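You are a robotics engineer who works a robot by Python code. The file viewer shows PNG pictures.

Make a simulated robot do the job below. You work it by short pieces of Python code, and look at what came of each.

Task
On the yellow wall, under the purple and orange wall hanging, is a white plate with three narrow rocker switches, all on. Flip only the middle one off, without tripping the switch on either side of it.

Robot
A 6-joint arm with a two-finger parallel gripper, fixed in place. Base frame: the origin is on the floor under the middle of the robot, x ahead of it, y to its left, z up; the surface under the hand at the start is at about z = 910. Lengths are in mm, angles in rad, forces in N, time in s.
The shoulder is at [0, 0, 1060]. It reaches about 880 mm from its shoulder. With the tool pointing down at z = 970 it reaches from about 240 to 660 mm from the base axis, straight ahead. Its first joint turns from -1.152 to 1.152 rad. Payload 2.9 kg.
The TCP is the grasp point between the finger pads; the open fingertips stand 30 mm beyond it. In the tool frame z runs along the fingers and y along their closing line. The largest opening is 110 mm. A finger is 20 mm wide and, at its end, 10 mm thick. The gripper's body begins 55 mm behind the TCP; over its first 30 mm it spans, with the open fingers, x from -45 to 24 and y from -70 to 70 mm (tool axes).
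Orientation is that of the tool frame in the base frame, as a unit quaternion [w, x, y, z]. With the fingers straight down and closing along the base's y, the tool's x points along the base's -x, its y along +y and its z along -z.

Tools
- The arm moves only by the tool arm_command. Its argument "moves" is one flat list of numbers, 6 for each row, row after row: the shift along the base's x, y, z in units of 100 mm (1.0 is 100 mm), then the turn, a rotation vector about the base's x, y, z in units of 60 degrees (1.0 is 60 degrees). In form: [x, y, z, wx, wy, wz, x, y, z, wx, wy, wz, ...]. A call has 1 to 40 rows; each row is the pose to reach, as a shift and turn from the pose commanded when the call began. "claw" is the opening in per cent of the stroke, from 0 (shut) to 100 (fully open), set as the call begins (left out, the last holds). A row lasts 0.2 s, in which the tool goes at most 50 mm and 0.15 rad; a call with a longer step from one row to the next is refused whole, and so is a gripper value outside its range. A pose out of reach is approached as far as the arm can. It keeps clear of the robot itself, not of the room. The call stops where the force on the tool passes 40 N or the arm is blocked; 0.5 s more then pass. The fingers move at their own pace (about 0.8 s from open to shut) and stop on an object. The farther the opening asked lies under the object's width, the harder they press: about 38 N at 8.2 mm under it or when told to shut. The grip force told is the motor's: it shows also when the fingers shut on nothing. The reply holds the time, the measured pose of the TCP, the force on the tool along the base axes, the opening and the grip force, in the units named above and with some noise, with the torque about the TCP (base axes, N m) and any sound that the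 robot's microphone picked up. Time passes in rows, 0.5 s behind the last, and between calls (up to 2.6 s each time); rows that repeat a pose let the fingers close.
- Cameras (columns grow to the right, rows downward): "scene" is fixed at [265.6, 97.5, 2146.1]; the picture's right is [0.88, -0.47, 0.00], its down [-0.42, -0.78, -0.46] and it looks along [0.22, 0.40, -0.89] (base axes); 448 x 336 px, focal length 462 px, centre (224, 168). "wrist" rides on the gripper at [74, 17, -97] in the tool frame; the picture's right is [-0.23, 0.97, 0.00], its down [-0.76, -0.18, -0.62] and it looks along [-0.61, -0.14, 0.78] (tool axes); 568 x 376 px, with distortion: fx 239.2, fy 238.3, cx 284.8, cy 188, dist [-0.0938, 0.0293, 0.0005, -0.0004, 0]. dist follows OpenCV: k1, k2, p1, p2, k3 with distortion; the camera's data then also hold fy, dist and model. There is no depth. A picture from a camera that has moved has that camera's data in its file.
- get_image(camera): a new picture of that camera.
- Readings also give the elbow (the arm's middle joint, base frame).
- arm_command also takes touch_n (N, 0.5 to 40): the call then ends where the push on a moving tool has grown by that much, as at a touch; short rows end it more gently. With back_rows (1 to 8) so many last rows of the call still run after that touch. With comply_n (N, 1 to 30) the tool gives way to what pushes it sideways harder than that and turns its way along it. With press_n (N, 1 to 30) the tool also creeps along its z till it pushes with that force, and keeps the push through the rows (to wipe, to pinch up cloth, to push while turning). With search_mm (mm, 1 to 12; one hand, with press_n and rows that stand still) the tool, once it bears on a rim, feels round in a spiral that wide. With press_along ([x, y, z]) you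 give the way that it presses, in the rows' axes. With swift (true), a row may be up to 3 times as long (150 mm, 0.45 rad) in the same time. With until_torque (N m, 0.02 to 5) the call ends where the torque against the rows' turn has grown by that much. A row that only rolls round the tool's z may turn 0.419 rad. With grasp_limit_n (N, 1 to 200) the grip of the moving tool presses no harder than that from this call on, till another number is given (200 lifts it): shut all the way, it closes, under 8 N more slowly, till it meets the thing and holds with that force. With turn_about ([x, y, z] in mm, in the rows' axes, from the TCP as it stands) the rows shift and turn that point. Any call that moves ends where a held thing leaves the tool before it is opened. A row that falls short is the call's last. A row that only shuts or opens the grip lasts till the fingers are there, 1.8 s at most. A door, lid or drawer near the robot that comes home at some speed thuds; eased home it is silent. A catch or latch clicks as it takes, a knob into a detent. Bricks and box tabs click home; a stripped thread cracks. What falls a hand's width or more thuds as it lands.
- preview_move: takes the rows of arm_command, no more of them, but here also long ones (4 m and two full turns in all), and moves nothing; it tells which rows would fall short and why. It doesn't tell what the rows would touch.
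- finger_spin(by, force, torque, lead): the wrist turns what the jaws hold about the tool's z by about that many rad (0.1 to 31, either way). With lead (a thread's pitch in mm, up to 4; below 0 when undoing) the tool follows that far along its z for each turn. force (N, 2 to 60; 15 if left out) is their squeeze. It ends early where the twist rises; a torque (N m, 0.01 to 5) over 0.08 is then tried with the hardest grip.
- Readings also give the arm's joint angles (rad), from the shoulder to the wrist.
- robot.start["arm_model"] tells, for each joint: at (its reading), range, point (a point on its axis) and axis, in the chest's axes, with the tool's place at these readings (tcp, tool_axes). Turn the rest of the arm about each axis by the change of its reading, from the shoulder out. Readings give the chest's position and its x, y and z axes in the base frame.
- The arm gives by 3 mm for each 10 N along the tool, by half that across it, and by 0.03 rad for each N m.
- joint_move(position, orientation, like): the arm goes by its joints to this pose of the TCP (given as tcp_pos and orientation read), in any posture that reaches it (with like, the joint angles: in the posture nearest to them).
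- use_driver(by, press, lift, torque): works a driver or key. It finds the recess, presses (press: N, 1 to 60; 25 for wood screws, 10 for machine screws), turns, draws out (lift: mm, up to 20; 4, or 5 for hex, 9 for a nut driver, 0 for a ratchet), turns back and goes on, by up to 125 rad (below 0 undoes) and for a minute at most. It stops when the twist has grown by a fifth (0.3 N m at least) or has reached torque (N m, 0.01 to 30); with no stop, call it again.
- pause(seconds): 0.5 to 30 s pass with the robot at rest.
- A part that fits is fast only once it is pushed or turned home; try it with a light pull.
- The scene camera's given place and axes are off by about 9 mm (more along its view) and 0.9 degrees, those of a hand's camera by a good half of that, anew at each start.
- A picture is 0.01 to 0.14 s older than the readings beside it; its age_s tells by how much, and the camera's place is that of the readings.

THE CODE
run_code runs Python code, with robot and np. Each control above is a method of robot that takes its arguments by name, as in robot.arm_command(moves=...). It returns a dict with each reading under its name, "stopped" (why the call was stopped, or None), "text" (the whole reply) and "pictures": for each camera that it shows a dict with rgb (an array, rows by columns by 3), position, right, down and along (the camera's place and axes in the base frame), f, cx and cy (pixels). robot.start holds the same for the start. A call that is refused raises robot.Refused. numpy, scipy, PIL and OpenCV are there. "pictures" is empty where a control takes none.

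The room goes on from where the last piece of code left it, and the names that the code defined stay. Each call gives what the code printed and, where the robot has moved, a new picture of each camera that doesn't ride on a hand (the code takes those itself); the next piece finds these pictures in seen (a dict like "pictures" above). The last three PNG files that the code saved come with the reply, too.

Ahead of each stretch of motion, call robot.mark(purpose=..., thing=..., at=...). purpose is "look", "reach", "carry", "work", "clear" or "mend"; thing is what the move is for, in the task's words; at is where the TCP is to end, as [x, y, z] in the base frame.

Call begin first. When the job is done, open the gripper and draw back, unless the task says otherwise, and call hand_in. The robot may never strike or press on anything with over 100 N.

Request:
begin()

```text
The code runs in /workdir/runs/start0.
clock: 0.0
tcp_pos: [362.1, 78.0, 1280.7]
orientation: [0.0, 0.0, 1.0, 0.0]
contact_force: [0.2, 0.1, -0.4]
moment: [0.01, 0.0, 0.0]
grip_width: 110.1
grip_force: 0.1
joint angles: [-0.209, 0.089, 0.0, 1.388, 0.002, 1.665, 0.208]
elbow: [61.4, 12.6, 1423.6]
chest position: [-0.2, -0.2, 1060.3]
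chest axes: [[1.0, 0.0, 0.0], [0.0, 1.0, 0.0], [0.0, 0.0, 1.0]]
at 0 s; pictures: scene
```

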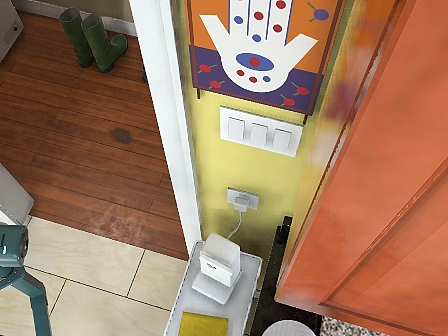

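```python
from PIL import Image
import cv2
print(robot.start.keys())
print(robot.start['arm_model'])
s=robot.get_image(camera='scene'); w=robot.get_image(camera='wrist')
print(s['text']); print(w['text'])
S0=s['pictures']['scene']; W0=w['pictures']['wrist']
for p in (S0,W0): print({k:v for k,v in p.items() if k!='rgb'})
Image.fromarray(S0['rgb']).resize((1344,1008),Image.LANCZOS).save('s.png')
Image.fromarray(W0['rgb']).resize((1136,752),Image.LANCZOS).save('w.png')
Image.fromarray(S0['rgb'][90:170,205:315]).resize((1100,800),Image.BICUBIC).save('sz.png')
```

```text
dict_keys(['stopped', 'text', 'clock', 'tcp_pos', 'orientation', 'contact_force', 'moment', 'grip_width', 'grip_force', 'joint angles', 'elbow', 'chest position', 'chest axes', 'pictures', 'arm_model'])
{'at': [-0.20979, 0.08884, 0.0, 1.38823, 0.00244, 1.66435, 0.20717], 'range': [[-1.11701, 1.11701], [-1.46608, 2.05949], [0.0, 0.0], [0.03491, 2.56563], [-1.46608, 1.46608], [-2.00713, 2.00713], [-3.00197, 3.00197]], 'point': [[0.0, 0.0, -119.0], [0.0, 0.0, 0.0], [9.6, 2.0, 109.7], [60.2, 12.8, 363.2], [303.1, 64.5, 415.8], [362.1, 77.0, 421.5], [362.2, 77.0, 355.5]], 'axis': [[0.0, 0.0, -1.0], [-0.2083, 0.9781, 0.0], [0.0, 0.0, 0.0], [-0.2083, 0.9781, 0.0], [0.0917, 0.0195, -0.9956], [-0.2058, 0.9786, 0.0002], [0.0003, 0.0003, -1.0]], 'slides': [False, False, False, False, False, False, False], 'tcp': [362.2, 77.0, 220.5], 'tool_axes': [[-1.0, -0.0001, -0.0003], [-0.0001, 1.0, 0.0003], [0.0003, 0.0003, -1.0]]}
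taken
taken
{'position': array([ 265.6,   97.5, 2146.1]), 'right': array([ 0.8811, -0.4729,  0.    ]), 'down': array([-0.4202, -0.7829, -0.4587]), 'along': array([ 0.2169,  0.4042, -0.8886]), 'f': 461.6, 'cx': 224.0, 'cy': 168.0, 'age_s': 0.036}
{'position': array([ 289. ,   94.1, 1378.9]), 'right': array([2.282e-01, 9.736e-01, 4.000e-04]), 'down': array([ 0.7604, -0.1785,  0.6244]), 'along': array([ 0.608 , -0.1422, -0.7811]), 'f': 239.2, 'cx': 284.8, 'cy': 188.0, 'fy': 238.3, 'dist': array([-0.0938,  0.0293,  0.0005, -0.0004,  0.    ]), 'model': 'radial', 'age_s': 0.044}
at 0 s; pictures: s.png, w.png, sz.png
```

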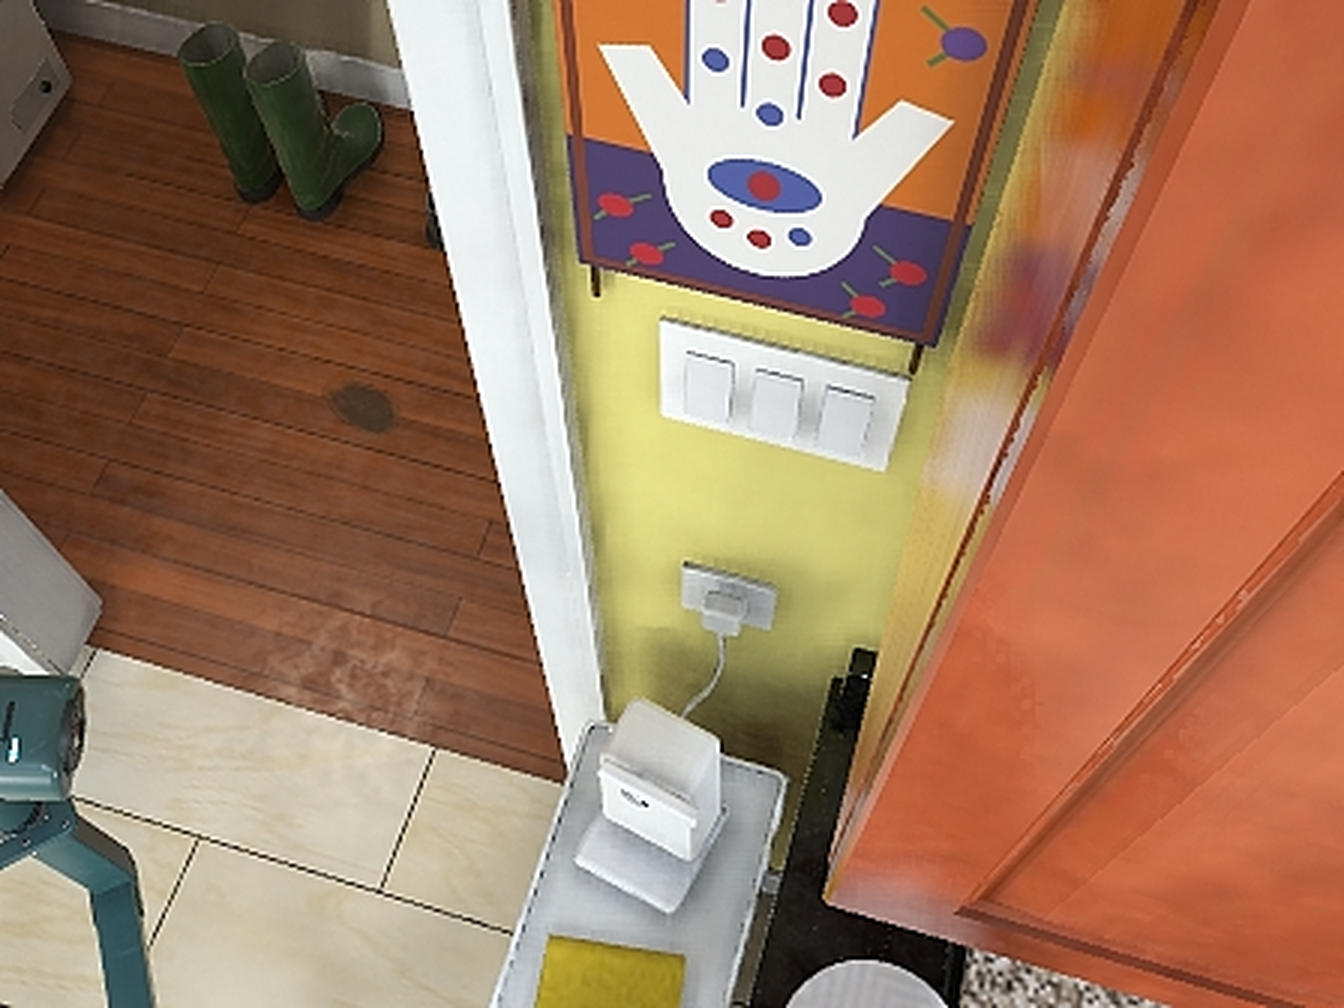

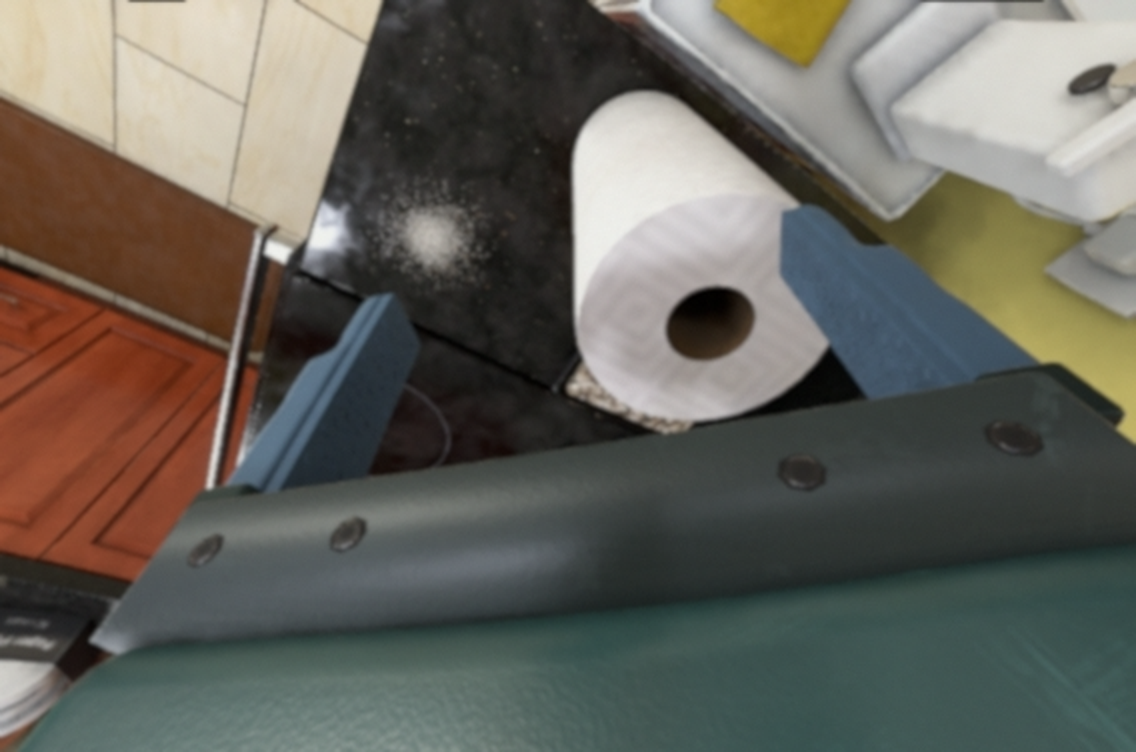

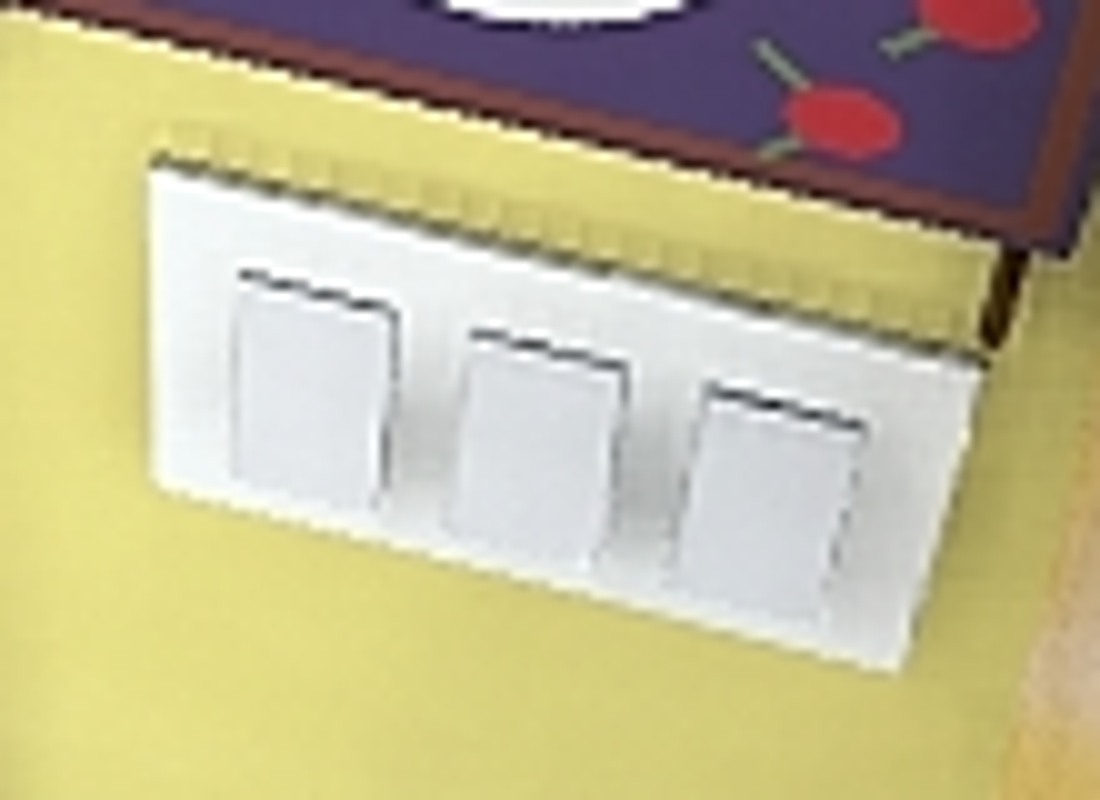

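```python
np.set_printoptions(precision=3,suppress=True)
def ray(P,u,v):
    if 'dist' in P:
        K=np.array([[P['f'],0,P['cx']],[0,P['fy'],P['cy']],[0,0,1]])
        x,y=cv2.undistortPointsIter(np.array([[[u,v]]],float),K,np.array(P['dist']),None,None,(3,100,1e-9))[0,0]
    else: x,y=(u-P['cx'])/P['f'],(v-P['cy'])/P['f']
    d=P['right']*x+P['down']*y+P['along']; return np.array(P['position']),d/np.linalg.norm(d)
def proj(P,X):
    X=np.atleast_2d(X)-P['position']; c=np.stack([X@P['right'],X@P['down'],X@P['along']],1)
    if 'dist' in P:
        K=np.array([[P['f'],0,P['cx']],[0,P['fy'],P['cy']],[0,0,1]])
        return cv2.projectPoints(c,np.zeros(3),np.zeros(3),K,np.array(P['dist']))[0][:,0]
    return c[:,:2]/c[:,2:]*P['f']+[P['cx'],P['cy']]
def tri(*rs):
    A=0;b=0
    for o,d in rs:
        M=np.eye(3)-np.outer(d,d);A=A+M;b=b+M@o
    X=np.linalg.solve(A,b); return X,[round(np.linalg.norm(np.cross(X-o,d)),1) for o,d in rs]
print(proj(S0,[[61,12,1423],[362,78,1280],[0,0,1060]]))
for n,a,b in [('socket BR',(772,630),(1045,270)),('tray',(787,775),(890,220)),('cloth',(686,955),(806,67)),('base',(671,912),(852,68))]:
    print(n,tri(ray(S0,a[0]/3,a[1]/3),ray(W0,b[0]/2,b[1]/2)))
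pl=[(205+x/10,90+y/10) for x,y in [(150,168),(985,368),(900,672),(155,485)]]
def atz(r,z): o,d=r; return o+d*(z-o[2])/d[2]
for a,b in [(pl[0],pl[1]),(pl[3],pl[2]),((580/3,262/3),(938/3,347/3))]:
    A=atz(ray(S0,*a),1300);B=atz(ray(S0,*b),1300);print(A,B,np.degrees(np.arctan2(*(B-A)[[1,0]])))
```

```text
[[109.47  564.888]
 [279.535 387.427]
 [124.079 532.845]]
socket BR (array([ 557.383,  464.4  , 1011.291]), [np.float64(4.5), np.float64(4.5)])
tray (array([520.122, 362.805, 931.858]), [np.float64(4.3), np.float64(4.3)])
cloth (array([364.183, 264.099, 956.434]), [np.float64(3.5), np.float64(3.5)])
base (array([370.774, 300.183, 956.715]), [np.float64(2.3), np.float64(2.3)])
[ 536.439  620.927 1300.   ] [ 671.007  489.409 1300.   ] -44.34316437339798
[ 499.036  548.294 1300.   ] [ 614.747  434.622 1300.   ] -44.49085338979458
[ 508.193  696.599 1300.   ] [ 704.314  504.192 1300.   ] -44.4522781723233
at 0 s; pictures: none, as the robot has not moved
```

```python
th=np.radians(45.55); n=np.array([np.cos(th),np.sin(th),0]); r=np.array([np.sin(th),-np.cos(th),0]); up=np.array([0,0,1.])
def onwall(rr,D): o,d=rr; return o+d*(D-o@n)/(d@n)
def wc(X): return np.array([X@n,X@r,X[2]])
for D in (720,):
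    for p in pl: X=onwall(ray(S0,*p),D); print('plate',X,wc(X))
    for x,y in [(240,275),(398,312),(380,515),(232,478),(470,335),(628,372),(595,570),(447,530),(707,390),(865,430),(820,622),(672,585)]:
        X=onwall(ray(S0,205+x/10,90+y/10),D-3); print('rock',X,wc(X))
for nm,(x,y) in dict(hangBL=(580,262),hangBR=(938,347),cabwall=(868,700),cabwall2=(1065,0),door=(607,715),door2=(520,0),sockTL=(683,567),sockTR=(777,590)).items():
    X=onwall(ray(S0,x/3,y/3),727); print(nm,X,wc(X))
for z in (1300,1350,1400,1450,1500):
    print(z,'cab corner',wc(atz(ray(S0,826/3,903/3),z)),wc(atz(ray(S0,1230/3,1005/3),z)),wc(atz(ray(S0,868/3,700/3),z)))
print(wc(np.array([362,78,1280.])), wc(S0['position']))
print(tri(ray(S0,693/3,825/3),ray(W0,1047/2,160/2)))
Image.fromarray(S0['rgb'][170:336,150:350]).resize((1200,996),Image.BICUBIC).save('sz.png')
```

```text
plate [ 488.88   529.015 1448.572] [ 720.     -21.469 1448.572]
plate [ 599.611  420.39  1449.007] [ 720.     133.646 1449.007]
plate [ 599.808  420.197 1336.202] [ 720.     133.921 1336.202]
plate [ 488.994  528.903 1336.395] [ 720.     -21.309 1336.395]
rock [ 499.753  514.147 1425.442] [ 717.      -3.295 1425.442]
rock [ 521.481  492.831 1425.939] [ 717.      27.142 1425.939]
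rock [ 521.017  493.287 1351.85 ] [ 717.      26.492 1351.85 ]
rock [ 499.087  514.8   1351.874] [ 717.      -4.229 1351.874]
rock [ 531.391  483.11  1424.128] [ 717.      41.024 1424.128]
rock [ 552.847  462.062 1424.63 ] [ 717.     71.08 1424.63]
rock [ 552.575  462.33  1351.338] [ 717.      70.699 1351.338]
rock [ 530.86   483.631 1352.511] [ 717.      40.28  1352.511]
rock [ 563.482  451.629 1425.043] [ 717.      85.978 1425.043]
rock [ 584.707  430.808 1424.552] [ 717.     115.711 1424.552]
rock [ 585.033  430.489 1352.919] [ 717.     116.167 1352.919]
rock [ 563.668  451.447 1352.947] [ 717.      86.239 1352.947]
hangBL [ 456.977  570.117 1478.628] [ 727.     -73.027 1478.628]
hangBR [ 611.7    418.337 1478.616] [ 727.     143.713 1478.616]
cabwall [635.828 394.668 894.849] [727.    177.513 894.849]
cabwall2 [ 617.564  412.584 1736.351] [ 727.     151.928 1736.351]
door [442.408 584.41  626.441] [727.    -93.437 626.441]
door2 [ 444.353  582.502 1673.788] [ 727.     -90.712 1673.788]
sockTL [ 504.641  523.36  1084.483] [ 727.      -6.258 1084.483]
sockTR [ 562.778  466.328 1088.161] [ 727.      75.182 1088.161]
1300 cab corner [ 442.675  162.848 1300.   ] [ 451.671  400.934 1300.   ] [ 574.361  159.319 1300.   ]
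1350 cab corner [ 431.619  160.394 1350.   ] [ 440.084  384.41  1350.   ] [ 555.524  157.074 1350.   ]
1400 cab corner [ 420.564  157.94  1400.   ] [ 428.497  367.887 1400.   ] [ 536.687  154.828 1400.   ]
1450 cab corner [ 409.509  155.486 1450.   ] [ 416.91   351.364 1450.   ] [ 517.85   152.583 1450.   ]
1500 cab corner [ 398.454  153.032 1500.   ] [ 405.323  334.84  1500.   ] [ 499.012  150.338 1500.   ]
[ 309.185  203.796 1280.   ] [ 255.598  121.324 2146.1  ]
(array([ 398.919,  317.41 , 1134.549]), [np.float64(1.9), np.float64(1.9)])
at 0 s; pictures: sz.png
```

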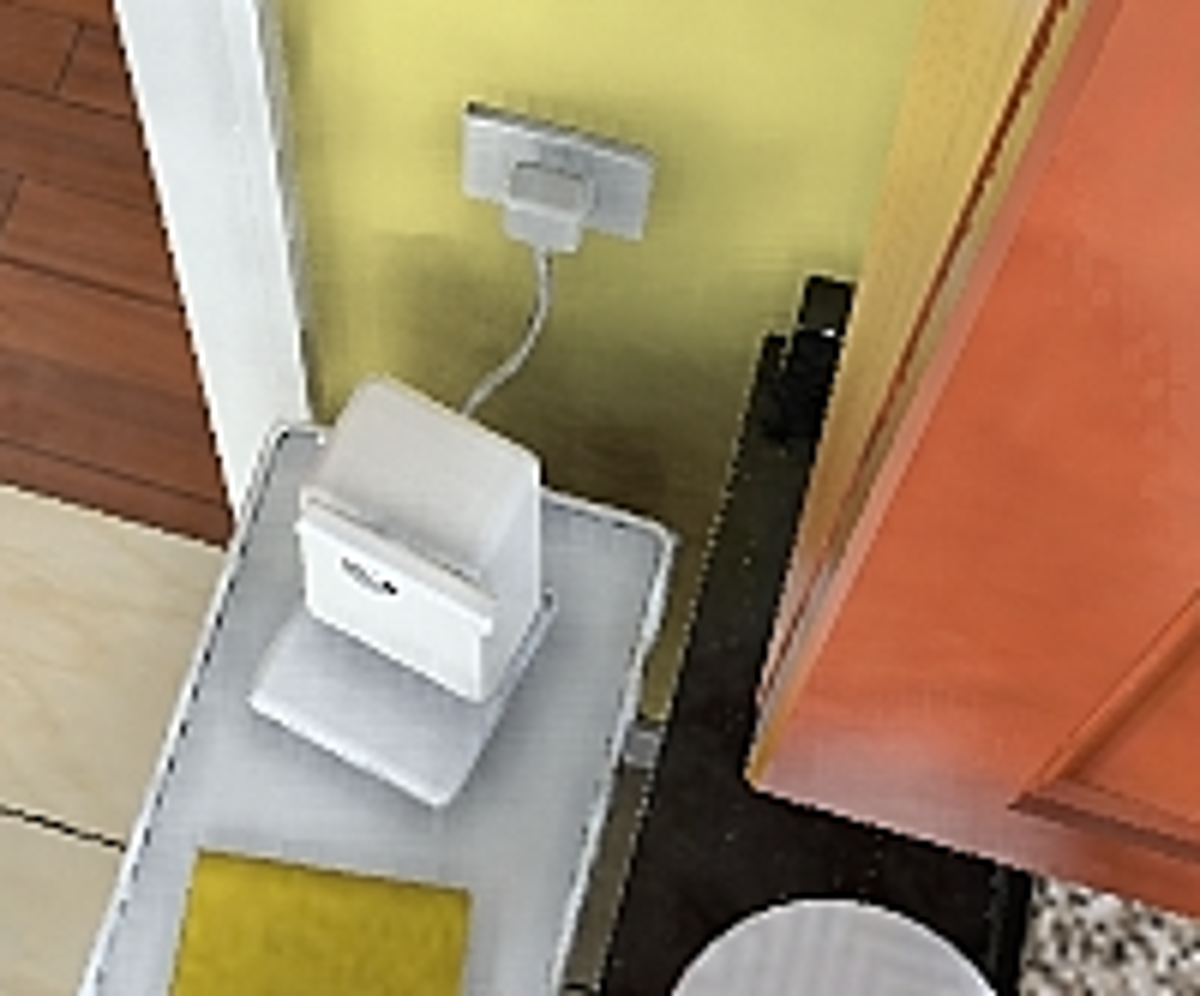

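```python
from scipy.spatial.transform import Rotation as Rot
def Rq(q): return Rot.from_quat([q[1],q[2],q[3],q[0]])
p0=np.array(robot.start['tcp_pos']);R0=Rq(robot.start['orientation'])
# hand width from the wrist picture
for uv in [(92,640),(205,492),(1045,368),(0,775),(130,652)]:
    o,d=ray(W0,uv[0]/2,uv[1]/2); o=R0.inv().apply(o-p0); d=R0.inv().apply(d); print(uv,o+d*(24-o[0])/d[0])
def W(N,R,Z): return n*N+r*R+up*Z
def sm(s,a,b): t=np.clip((s-a)/(b-a),0,1); return t*t*(3-2*t)
goal=W(590,46,1375); a0=np.arctan2(p0[1],p0[0]); a1=np.arctan2(goal[1],goal[0])
w0=p0+up*201; w1=goal-201*np.array([np.cos(a1),np.sin(a1),0])
def pose(s):
    a=a0+(a1-a0)*sm(s,0,.62); yaw=a-a0*(1-sm(s,0,.5)); pit=np.pi/2*sm(s,.12,1)
    rad=np.hypot(*w0[:2])+(np.hypot(*w1[:2])-np.hypot(*w0[:2]))*sm(s,.5,1)-25*np.sin(np.pi*sm(s,0,1))
    z=w0[2]+(w1[2]-w0[2])*sm(s,.35,1)
    R=Rot.from_euler('z',yaw)*Rot.from_euler('y',-pit)*R0
    return np.array([rad*np.cos(a),rad*np.sin(a),z])+R.apply([0,0,201]),R
def box(x,y,z): return np.array([[a,b,c] for a in np.linspace(*x,4) for b in np.linspace(*y,6) for c in np.linspace(*z,6)])
body=np.vstack([box((-10,10),(-20,20),(-55,30)),box((-50,40),(-78,78),(-140,-55)),box((40,100),(-15,50),(-130,-75)),box((-50,50),(-50,50),(-245,-140))])
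def dbox(P,lo,hi):
    Q=np.stack([P@n,P@r,P[:,2]],1); return np.linalg.norm(np.maximum(0,np.maximum(np.array(lo)-Q,Q-np.array(hi))),axis=1).min()
print('roll top',tri(ray(S0,870/3,1040/3),ray(W0,710/2,322/2)))
K=24; path=[pose((i+1)/K) for i in range(K)]
def rows(path,p,R): return [float(v) for P,Q in path for v in np.r_[(P-p)/100,(Q*R.inv()).as_rotvec()/(np.pi/3)]]
pp,RR=p0,R0
for P,Q in path:
    B=P+Q.apply(body)
    print(wc(P).round(),round(np.linalg.norm(P-pp)),round((Q*RR.inv()).magnitude(),3),'cab',round(dbox(B,(405,150,1330),(730,900,2200))),'opener',round(dbox(B,(430,-40,900),(620,100,1185))),'roll',round(dbox(B,(270,120,900),(430,270,1200))));pp,RR=P,Q
mv=rows(path,p0,R0)
print(robot.preview_move(moves=mv)['text'])
```

```text
(92, 640) [ 24.    -61.926 -73.61 ]
(205, 492) [ 24.    -60.73  -48.943]
(1045, 368) [ 24.     68.951 -51.76 ]
(0, 775) [ 24.    -59.347 -86.896]
(130, 652) [ 24.    -53.696 -75.703]
roll top (array([ 428.342,  130.645, 1178.384]), [np.float64(2.8), np.float64(2.8)])
[ 310.  202. 1281.] 2 0.011 cab 4 opener 152 roll 51
[ 313.  195. 1281.] 7 0.03 cab 2 opener 146 roll 51
[ 317.  185. 1281.] 11 0.046 cab 0 opener 137 roll 51
[ 323.  174. 1281.] 13 0.06 cab 8 opener 126 roll 51
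[ 333.  162. 1281.] 15 0.075 cab 6 opener 114 roll 50
[ 346.  150. 1282.] 18 0.088 cab 12 opener 100 roll 51
[ 362.  136. 1283.] 21 0.099 cab 11 opener 87 roll 52
[ 380.  121. 1286.] 23 0.107 cab 2 opener 80 roll 55
[ 399.  105. 1290.] 25 0.113 cab 0 opener 78 roll 59
[ 419.   89. 1295.] 26 0.116 cab 0 opener 78 roll 64
[ 439.   73. 1299.] 26 0.116 cab 0 opener 83 roll 74
[ 459.   59. 1304.] 25 0.115 cab 13 opener 89 roll 92
[ 479.   48. 1310.] 23 0.114 cab 24 opener 96 roll 113
[ 498.   41. 1317.] 21 0.113 cab 32 opener 105 roll 118
[ 516.   40. 1325.] 19 0.11 cab 33 opener 105 roll 114
[ 532.   41. 1333.] 18 0.107 cab 33 opener 97 roll 109
[ 546.   43. 1341.] 17 0.102 cab 32 opener 94 roll 106
[ 559.   44. 1349.] 15 0.095 cab 32 opener 92 roll 107
[ 569.   44. 1357.] 13 0.086 cab 31 opener 91 roll 109
[ 577.   45. 1363.] 10 0.075 cab 31 opener 90 roll 109
[ 583.   45. 1368.] 8 0.062 cab 31 opener 90 roll 107
[ 587.   46. 1372.] 6 0.046 cab 31 opener 90 roll 106
[ 589.   46. 1374.] 3 0.029 cab 31 opener 90 roll 106
[ 590.   46. 1375.] 1 0.01 cab 31 opener 90 roll 106
would fall short: row 8, 9, 10, 11, 12, 13, 14, 15, 16, 17, 18, 19, 20, 21, 22, 23, 24 (row 8: joint 4 at its end (1 is at the shoulder); short by 22.0 mm and 0.105 rad; another posture of the arm reaches the last pose)
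at 0 s; pictures: scene
```

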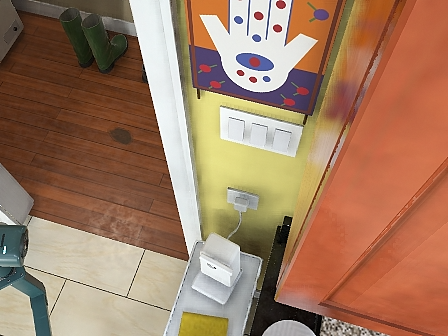

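```python
a0=0.2095
def pose(s):
    a=a0+(a1-a0)*sm(s,0,.6); roll=a0*(1-sm(s,0,.4)); pit=np.pi/2*sm(s,.15,1)
    rad=np.hypot(*w0[:2])-40*sm(s,0,.3)+(np.hypot(*w1[:2])-np.hypot(*w0[:2])+40)*sm(s,.4,1)
    z=w0[2]+(w1[2]-w0[2])*sm(s,.3,1)
    R=Rot.from_euler('z',a)*Rot.from_euler('y',-pit)*Rot.from_euler('z',-roll)*R0
    return np.array([rad*np.cos(a),rad*np.sin(a),z])+R.apply([0,0,201]),R
K=22; path=[pose((i+1)/K) for i in range(K)]
pc0=pose(0)[0]; pp,RR=pc0,R0
for P,Q in path:
    B=P+Q.apply(body)
    print(wc(P).round(),round(np.linalg.norm(P-pp)),round((Q*RR.inv()).magnitude(),3),'cab',round(dbox(B,(405,150,1330),(730,900,2200))),'opener',round(dbox(B,(430,-40,900),(620,100,1185))),'roll',round(dbox(B,(325,145,900),(460,280,1185))));pp,RR=P,Q
mv=rows(path,pc0,R0)
pv=robot.preview_move(moves=mv);print(pv['text'],pv.keys())
```

```text
[ 308.  201. 1281.] 4 0.016 cab 6 opener 152 roll 66
[ 308.  190. 1281.] 11 0.043 cab 8 opener 146 roll 66
[ 307.  175. 1281.] 15 0.064 cab 12 opener 139 roll 66
[ 307.  158. 1281.] 17 0.079 cab 30 opener 131 roll 66
[ 313.  141. 1281.] 18 0.092 cab 38 opener 121 roll 66
[ 326.  125. 1281.] 20 0.103 cab 38 opener 109 roll 67
[ 345.  110. 1283.] 24 0.111 cab 29 opener 95 roll 69
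[ 368.   95. 1284.] 27 0.115 cab 15 opener 83 roll 75
[ 391.   79. 1286.] 28 0.116 cab 2 opener 77 roll 83
[ 416.   64. 1288.] 29 0.121 cab 6 opener 72 roll 94
[ 442.   51. 1292.] 29 0.125 cab 20 opener 77 roll 106
[ 467.   42. 1298.] 28 0.127 cab 30 opener 84 roll 119
[ 492.   38. 1306.] 26 0.126 cab 34 opener 93 roll 133
[ 514.   40. 1315.] 24 0.125 cab 33 opener 97 roll 133
[ 533.   42. 1326.] 22 0.121 cab 33 opener 88 roll 131
[ 550.   43. 1336.] 20 0.114 cab 32 opener 86 roll 129
[ 563.   44. 1347.] 17 0.105 cab 31 opener 86 roll 127
[ 573.   45. 1356.] 14 0.092 cab 31 opener 86 roll 128
[ 581.   45. 1364.] 11 0.077 cab 31 opener 88 roll 130
[ 586.   46. 1370.] 8 0.058 cab 31 opener 89 roll 130
[ 589.   46. 1374.] 5 0.037 cab 31 opener 90 roll 130
[ 590.   46. 1375.] 2 0.013 cab 31 opener 90 roll 130
every row is in reach dict_keys(['stopped', 'text', 'every row is in reach', 'pictures'])
at 0 s; pictures: scene
```

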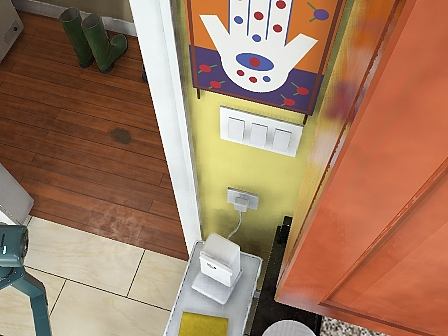

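```python
def pose(s):
    a=a0+(a1-a0)*sm(s,0,.5); roll=a0*(1-sm(s,0,.4)); pit=np.pi/2*sm(s,.18,1)
    rad=np.hypot(*w0[:2])-40*sm(s,0,.25)+(np.hypot(*w1[:2])-np.hypot(*w0[:2])+40)*sm(s,.4,1)
    z=w0[2]+(w1[2]-w0[2])*sm(s,.3,1)
    R=Rot.from_euler('z',a)*Rot.from_euler('y',-pit)*Rot.from_euler('z',-roll)*R0
    return np.array([rad*np.cos(a),rad*np.sin(a),z])+R.apply([0,0,201]),R
K=22; path=[pose((i+1)/K) for i in range(K)]
pc0=pose(0)[0]; pp,RR=pc0,R0
for P,Q in path:
    B=P+Q.apply(body)
    print(wc(P).round(),round(np.linalg.norm(P-pp)),round((Q*RR.inv()).magnitude(),3),'cab',round(dbox(B,(405,150,1330),(730,900,2200))),'opener',round(dbox(B,(430,-40,900),(620,100,1185))),'roll',round(dbox(B,(325,145,900),(460,280,1185))));pp,RR=P,Q
mv=rows(path,pc0,R0)
pv=robot.preview_move(moves=mv);print(pv['text'])
```

```text
[ 308.  199. 1281.] 6 0.019 cab 7 opener 151 roll 66
[ 307.  185. 1281.] 15 0.052 cab 9 opener 143 roll 66
[ 306.  164. 1281.] 20 0.077 cab 21 opener 134 roll 66
[ 307.  142. 1281.] 23 0.094 cab 38 opener 127 roll 66
[ 312.  120. 1281.] 23 0.103 cab 48 opener 120 roll 67
[ 327.  100. 1281.] 24 0.11 cab 44 opener 108 roll 70
[ 345.   81. 1282.] 26 0.113 cab 33 opener 96 roll 80
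[ 365.   63. 1282.] 27 0.113 cab 16 opener 84 roll 91
[ 387.   47. 1283.] 27 0.112 cab 21 opener 75 roll 102
[ 410.   37. 1284.] 26 0.116 cab 33 opener 69 roll 111
[ 435.   34. 1287.] 25 0.121 cab 37 opener 71 roll 115
[ 461.   36. 1292.] 26 0.127 cab 36 opener 78 roll 118
[ 486.   38. 1300.] 26 0.13 cab 35 opener 87 roll 128
[ 509.   40. 1309.] 25 0.13 cab 34 opener 98 roll 130
[ 530.   41. 1320.] 24 0.127 cab 33 opener 87 roll 130
[ 548.   43. 1332.] 21 0.12 cab 32 opener 84 roll 128
[ 562.   44. 1343.] 18 0.111 cab 31 opener 84 roll 126
[ 573.   45. 1353.] 15 0.098 cab 31 opener 85 roll 127
[ 581.   45. 1362.] 12 0.082 cab 31 opener 87 roll 130
[ 586.   46. 1369.] 9 0.062 cab 31 opener 88 roll 130
[ 589.   46. 1373.] 5 0.04 cab 31 opener 90 roll 130
[ 590.   46. 1375.] 2 0.014 cab 31 opener 90 roll 130
every row is in reach
at 0 s; pictures: scene
```

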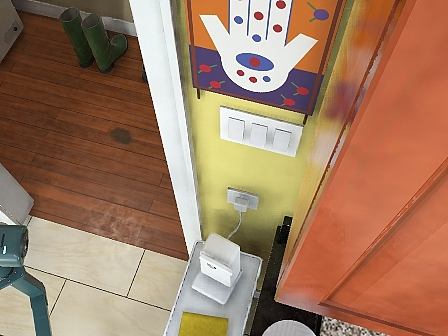

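```python
robot.mark(purpose='reach',thing='middle rocker switch',at=[float(v) for v in goal])
o=robot.arm_command(moves=mv,claw=0);print(o['text'])
pc,Rc=path[-1]
print(pc,wc(np.array(o['tcp_pos'])),(Rq(o['orientation'])*Rc.inv()).as_rotvec())
W1=robot.get_image(camera='wrist')['pictures']['wrist'];S1=robot.get_image(camera='scene')['pictures']['scene'];o1=o
Image.fromarray(W1['rgb']).resize((1136,752),Image.LANCZOS).save('w.png')
Image.fromarray(S1['rgb']).resize((1344,1008),Image.LANCZOS).save('s.png')
```

```text
clock: 4.9
tcp_pos: [446.3, 387.7, 1374.4]
orientation: [0.662, -0.249, 0.662, 0.248]
contact_force: [-0.2, -0.8, 0.7]
moment: [0.02, 0.0, 0.0]
grip_width: 0.0
grip_force: 29.0
joint angles: [-0.717, 0.14, 0.0, 1.667, 0.0, -0.236, 0.0]
elbow: [60.5, 53.3, 1420.3]
joints allow a turn about the tool's z of: [2.967, -2.967]
chest position: [-0.2, -0.2, 1060.3]
chest axes: [[1.0, 0.0, 0.0], [0.0, 1.0, 0.0], [0.0, 0.0, 1.0]]
[ 446.007  388.965 1375.   ] [ 589.302   47.095 1374.4  ] [-0.001 -0.     0.001]
at 5 s; pictures: scene, w.png, s.png
```

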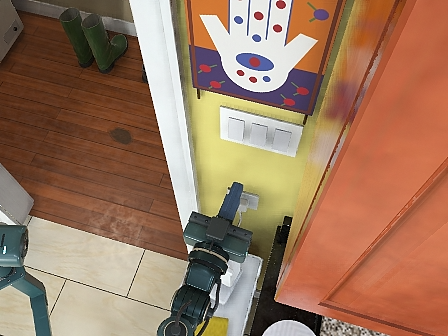

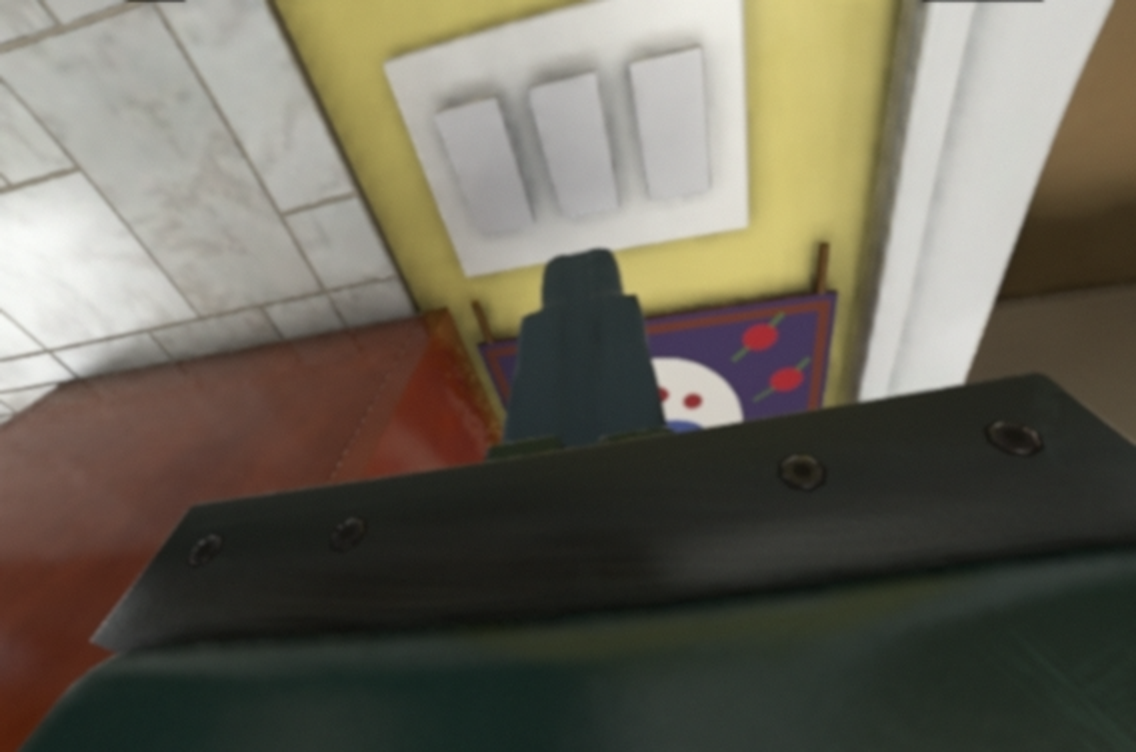

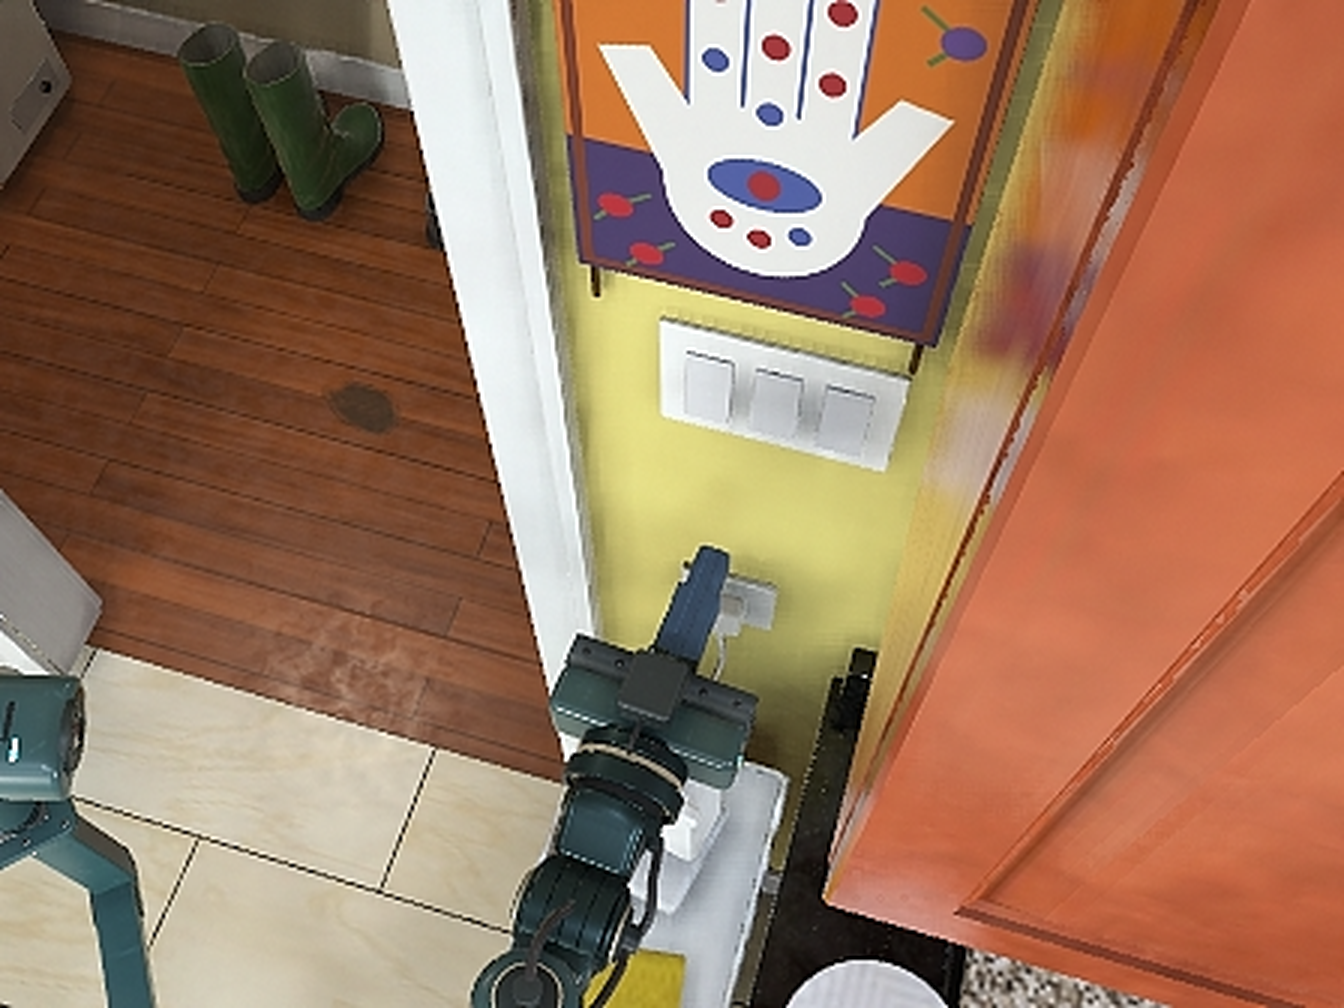

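```python
def avg(cam,k=6):
    ps=[robot.get_image(camera=cam)['pictures'][cam] for _ in range(k)]
    P=dict(ps[0])
    for key in ('rgb','position','right','down','along'): P[key]=np.mean([np.array(p[key],float) for p in ps],0)
    return P
W1=avg('wrist');S1=avg('scene',4)
def crop(P,x0,y0,x1,y1,k,name,lo=0,hi=255):
    a=np.clip((P['rgb'][y0:y1,x0:x1].astype(np.float32)-lo)/(hi-lo)*255,0,255)
    a=cv2.resize(a,None,fx=k,fy=k,interpolation=cv2.INTER_CUBIC)
    Image.fromarray(np.clip(a,0,255).astype(np.uint8)).save(name)
crop(W1,180,0,390,160,6,'wz.png',70,220)
crop(S1,210,95,310,195,10,'sz.png',60,255)
print({k:v for k,v in W1.items() if k!='rgb'})
p1=np.array(o1['tcp_pos']);R1=Rq(o1['orientation'])
tips=np.array([[10,-10,30],[10,10,30],[-10,-10,30],[-10,10,30],[0,0,30]])
print((proj(W1,p1+R1.apply(tips))-[180,0])*6,(proj(S1,p1+R1.apply(tips))-[210,95])*10)
```

```text
{'position': array([ 362.7,  338.3, 1302.1]), 'right': array([-0.639,  0.735,  0.227]), 'down': array([-0.354, -0.542,  0.762]), 'along': array([0.683, 0.406, 0.607]), 'f': 239.2, 'cx': 284.8, 'cy': 188.0, 'fy': 238.3, 'dist': array([-0.094,  0.029,  0.001, -0.   ,  0.   ]), 'model': 'radial', 'age_s': 0.013}
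[[ 499.821  864.805]
 [ 700.215  822.779]
 [ 552.762 1028.107]
 [ 738.443  992.46 ]
 [ 622.803  930.427]] [[364.368 910.01 ]
 [263.711 876.015]
 [368.97  863.567]
 [266.187 829.038]
 [315.694 869.867]]
at 5 s; pictures: wz.png, sz.png
```

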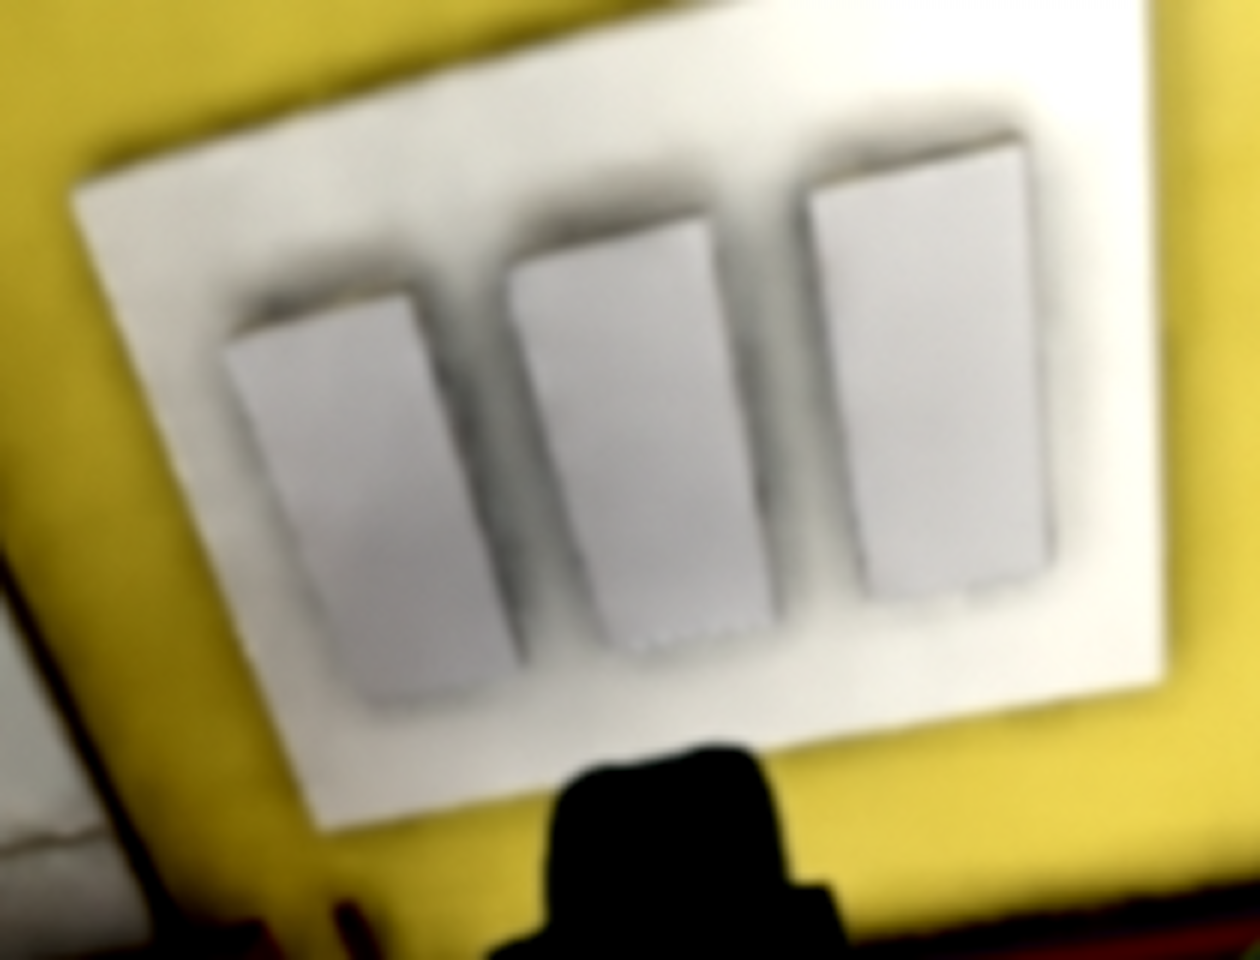

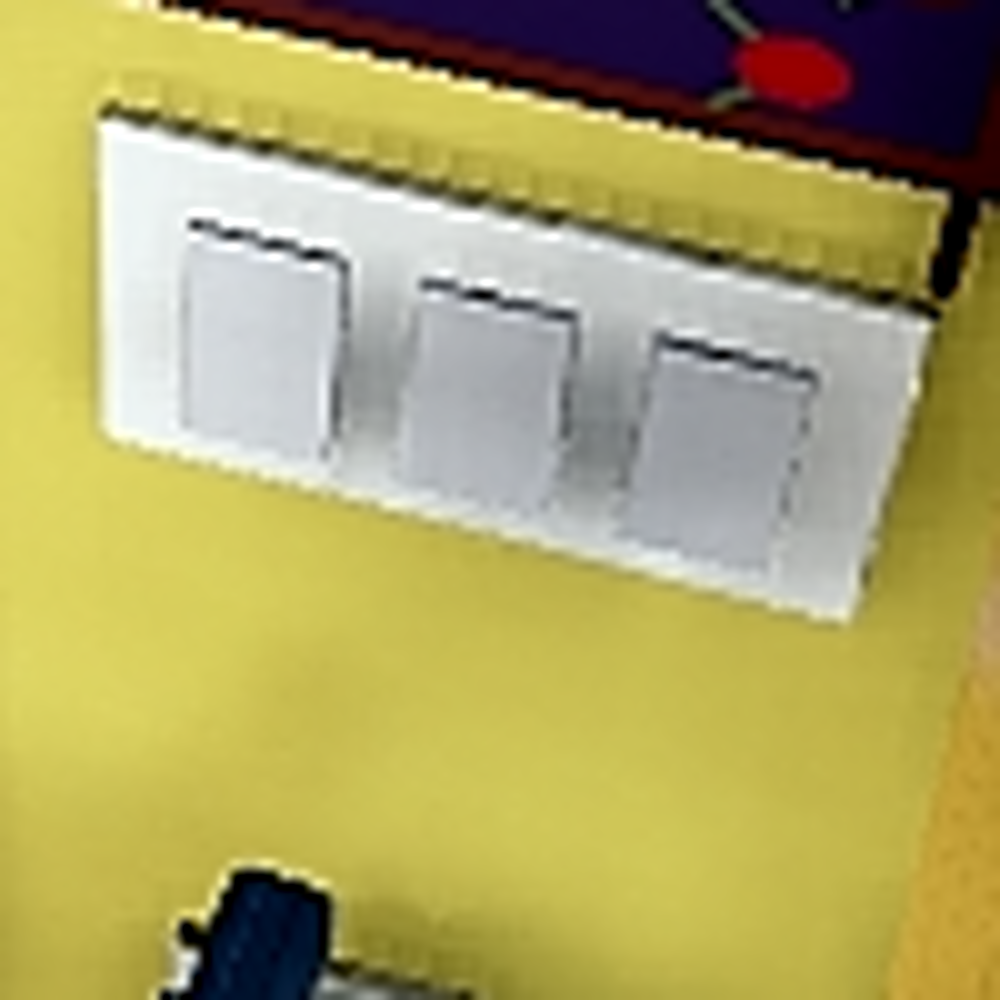

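```python
crop(W0,140,130,230,210,10,'a.png',0,200)
crop(W0,375,85,465,165,10,'b.png',0,220)
crop(W1,245,110,345,230,9,'c.png',0,120)
T=np.array([[10,-65,30],[10,-55,30],[-10,-55,30],[10,55,30],[10,65,30],[-10,55,30]])
u=proj(W0,p0+R0.apply(T));print((u[:3]-[140,130])*10,(u[3:]-[375,85])*10)
```

```text
[[435.533 305.679]
 [576.561 273.7  ]
 [705.913 518.886]] [[ 17.02  346.168]
 [193.25  311.729]
 [ 18.387 645.798]]
at 5 s; pictures: a.png, b.png, c.png
```

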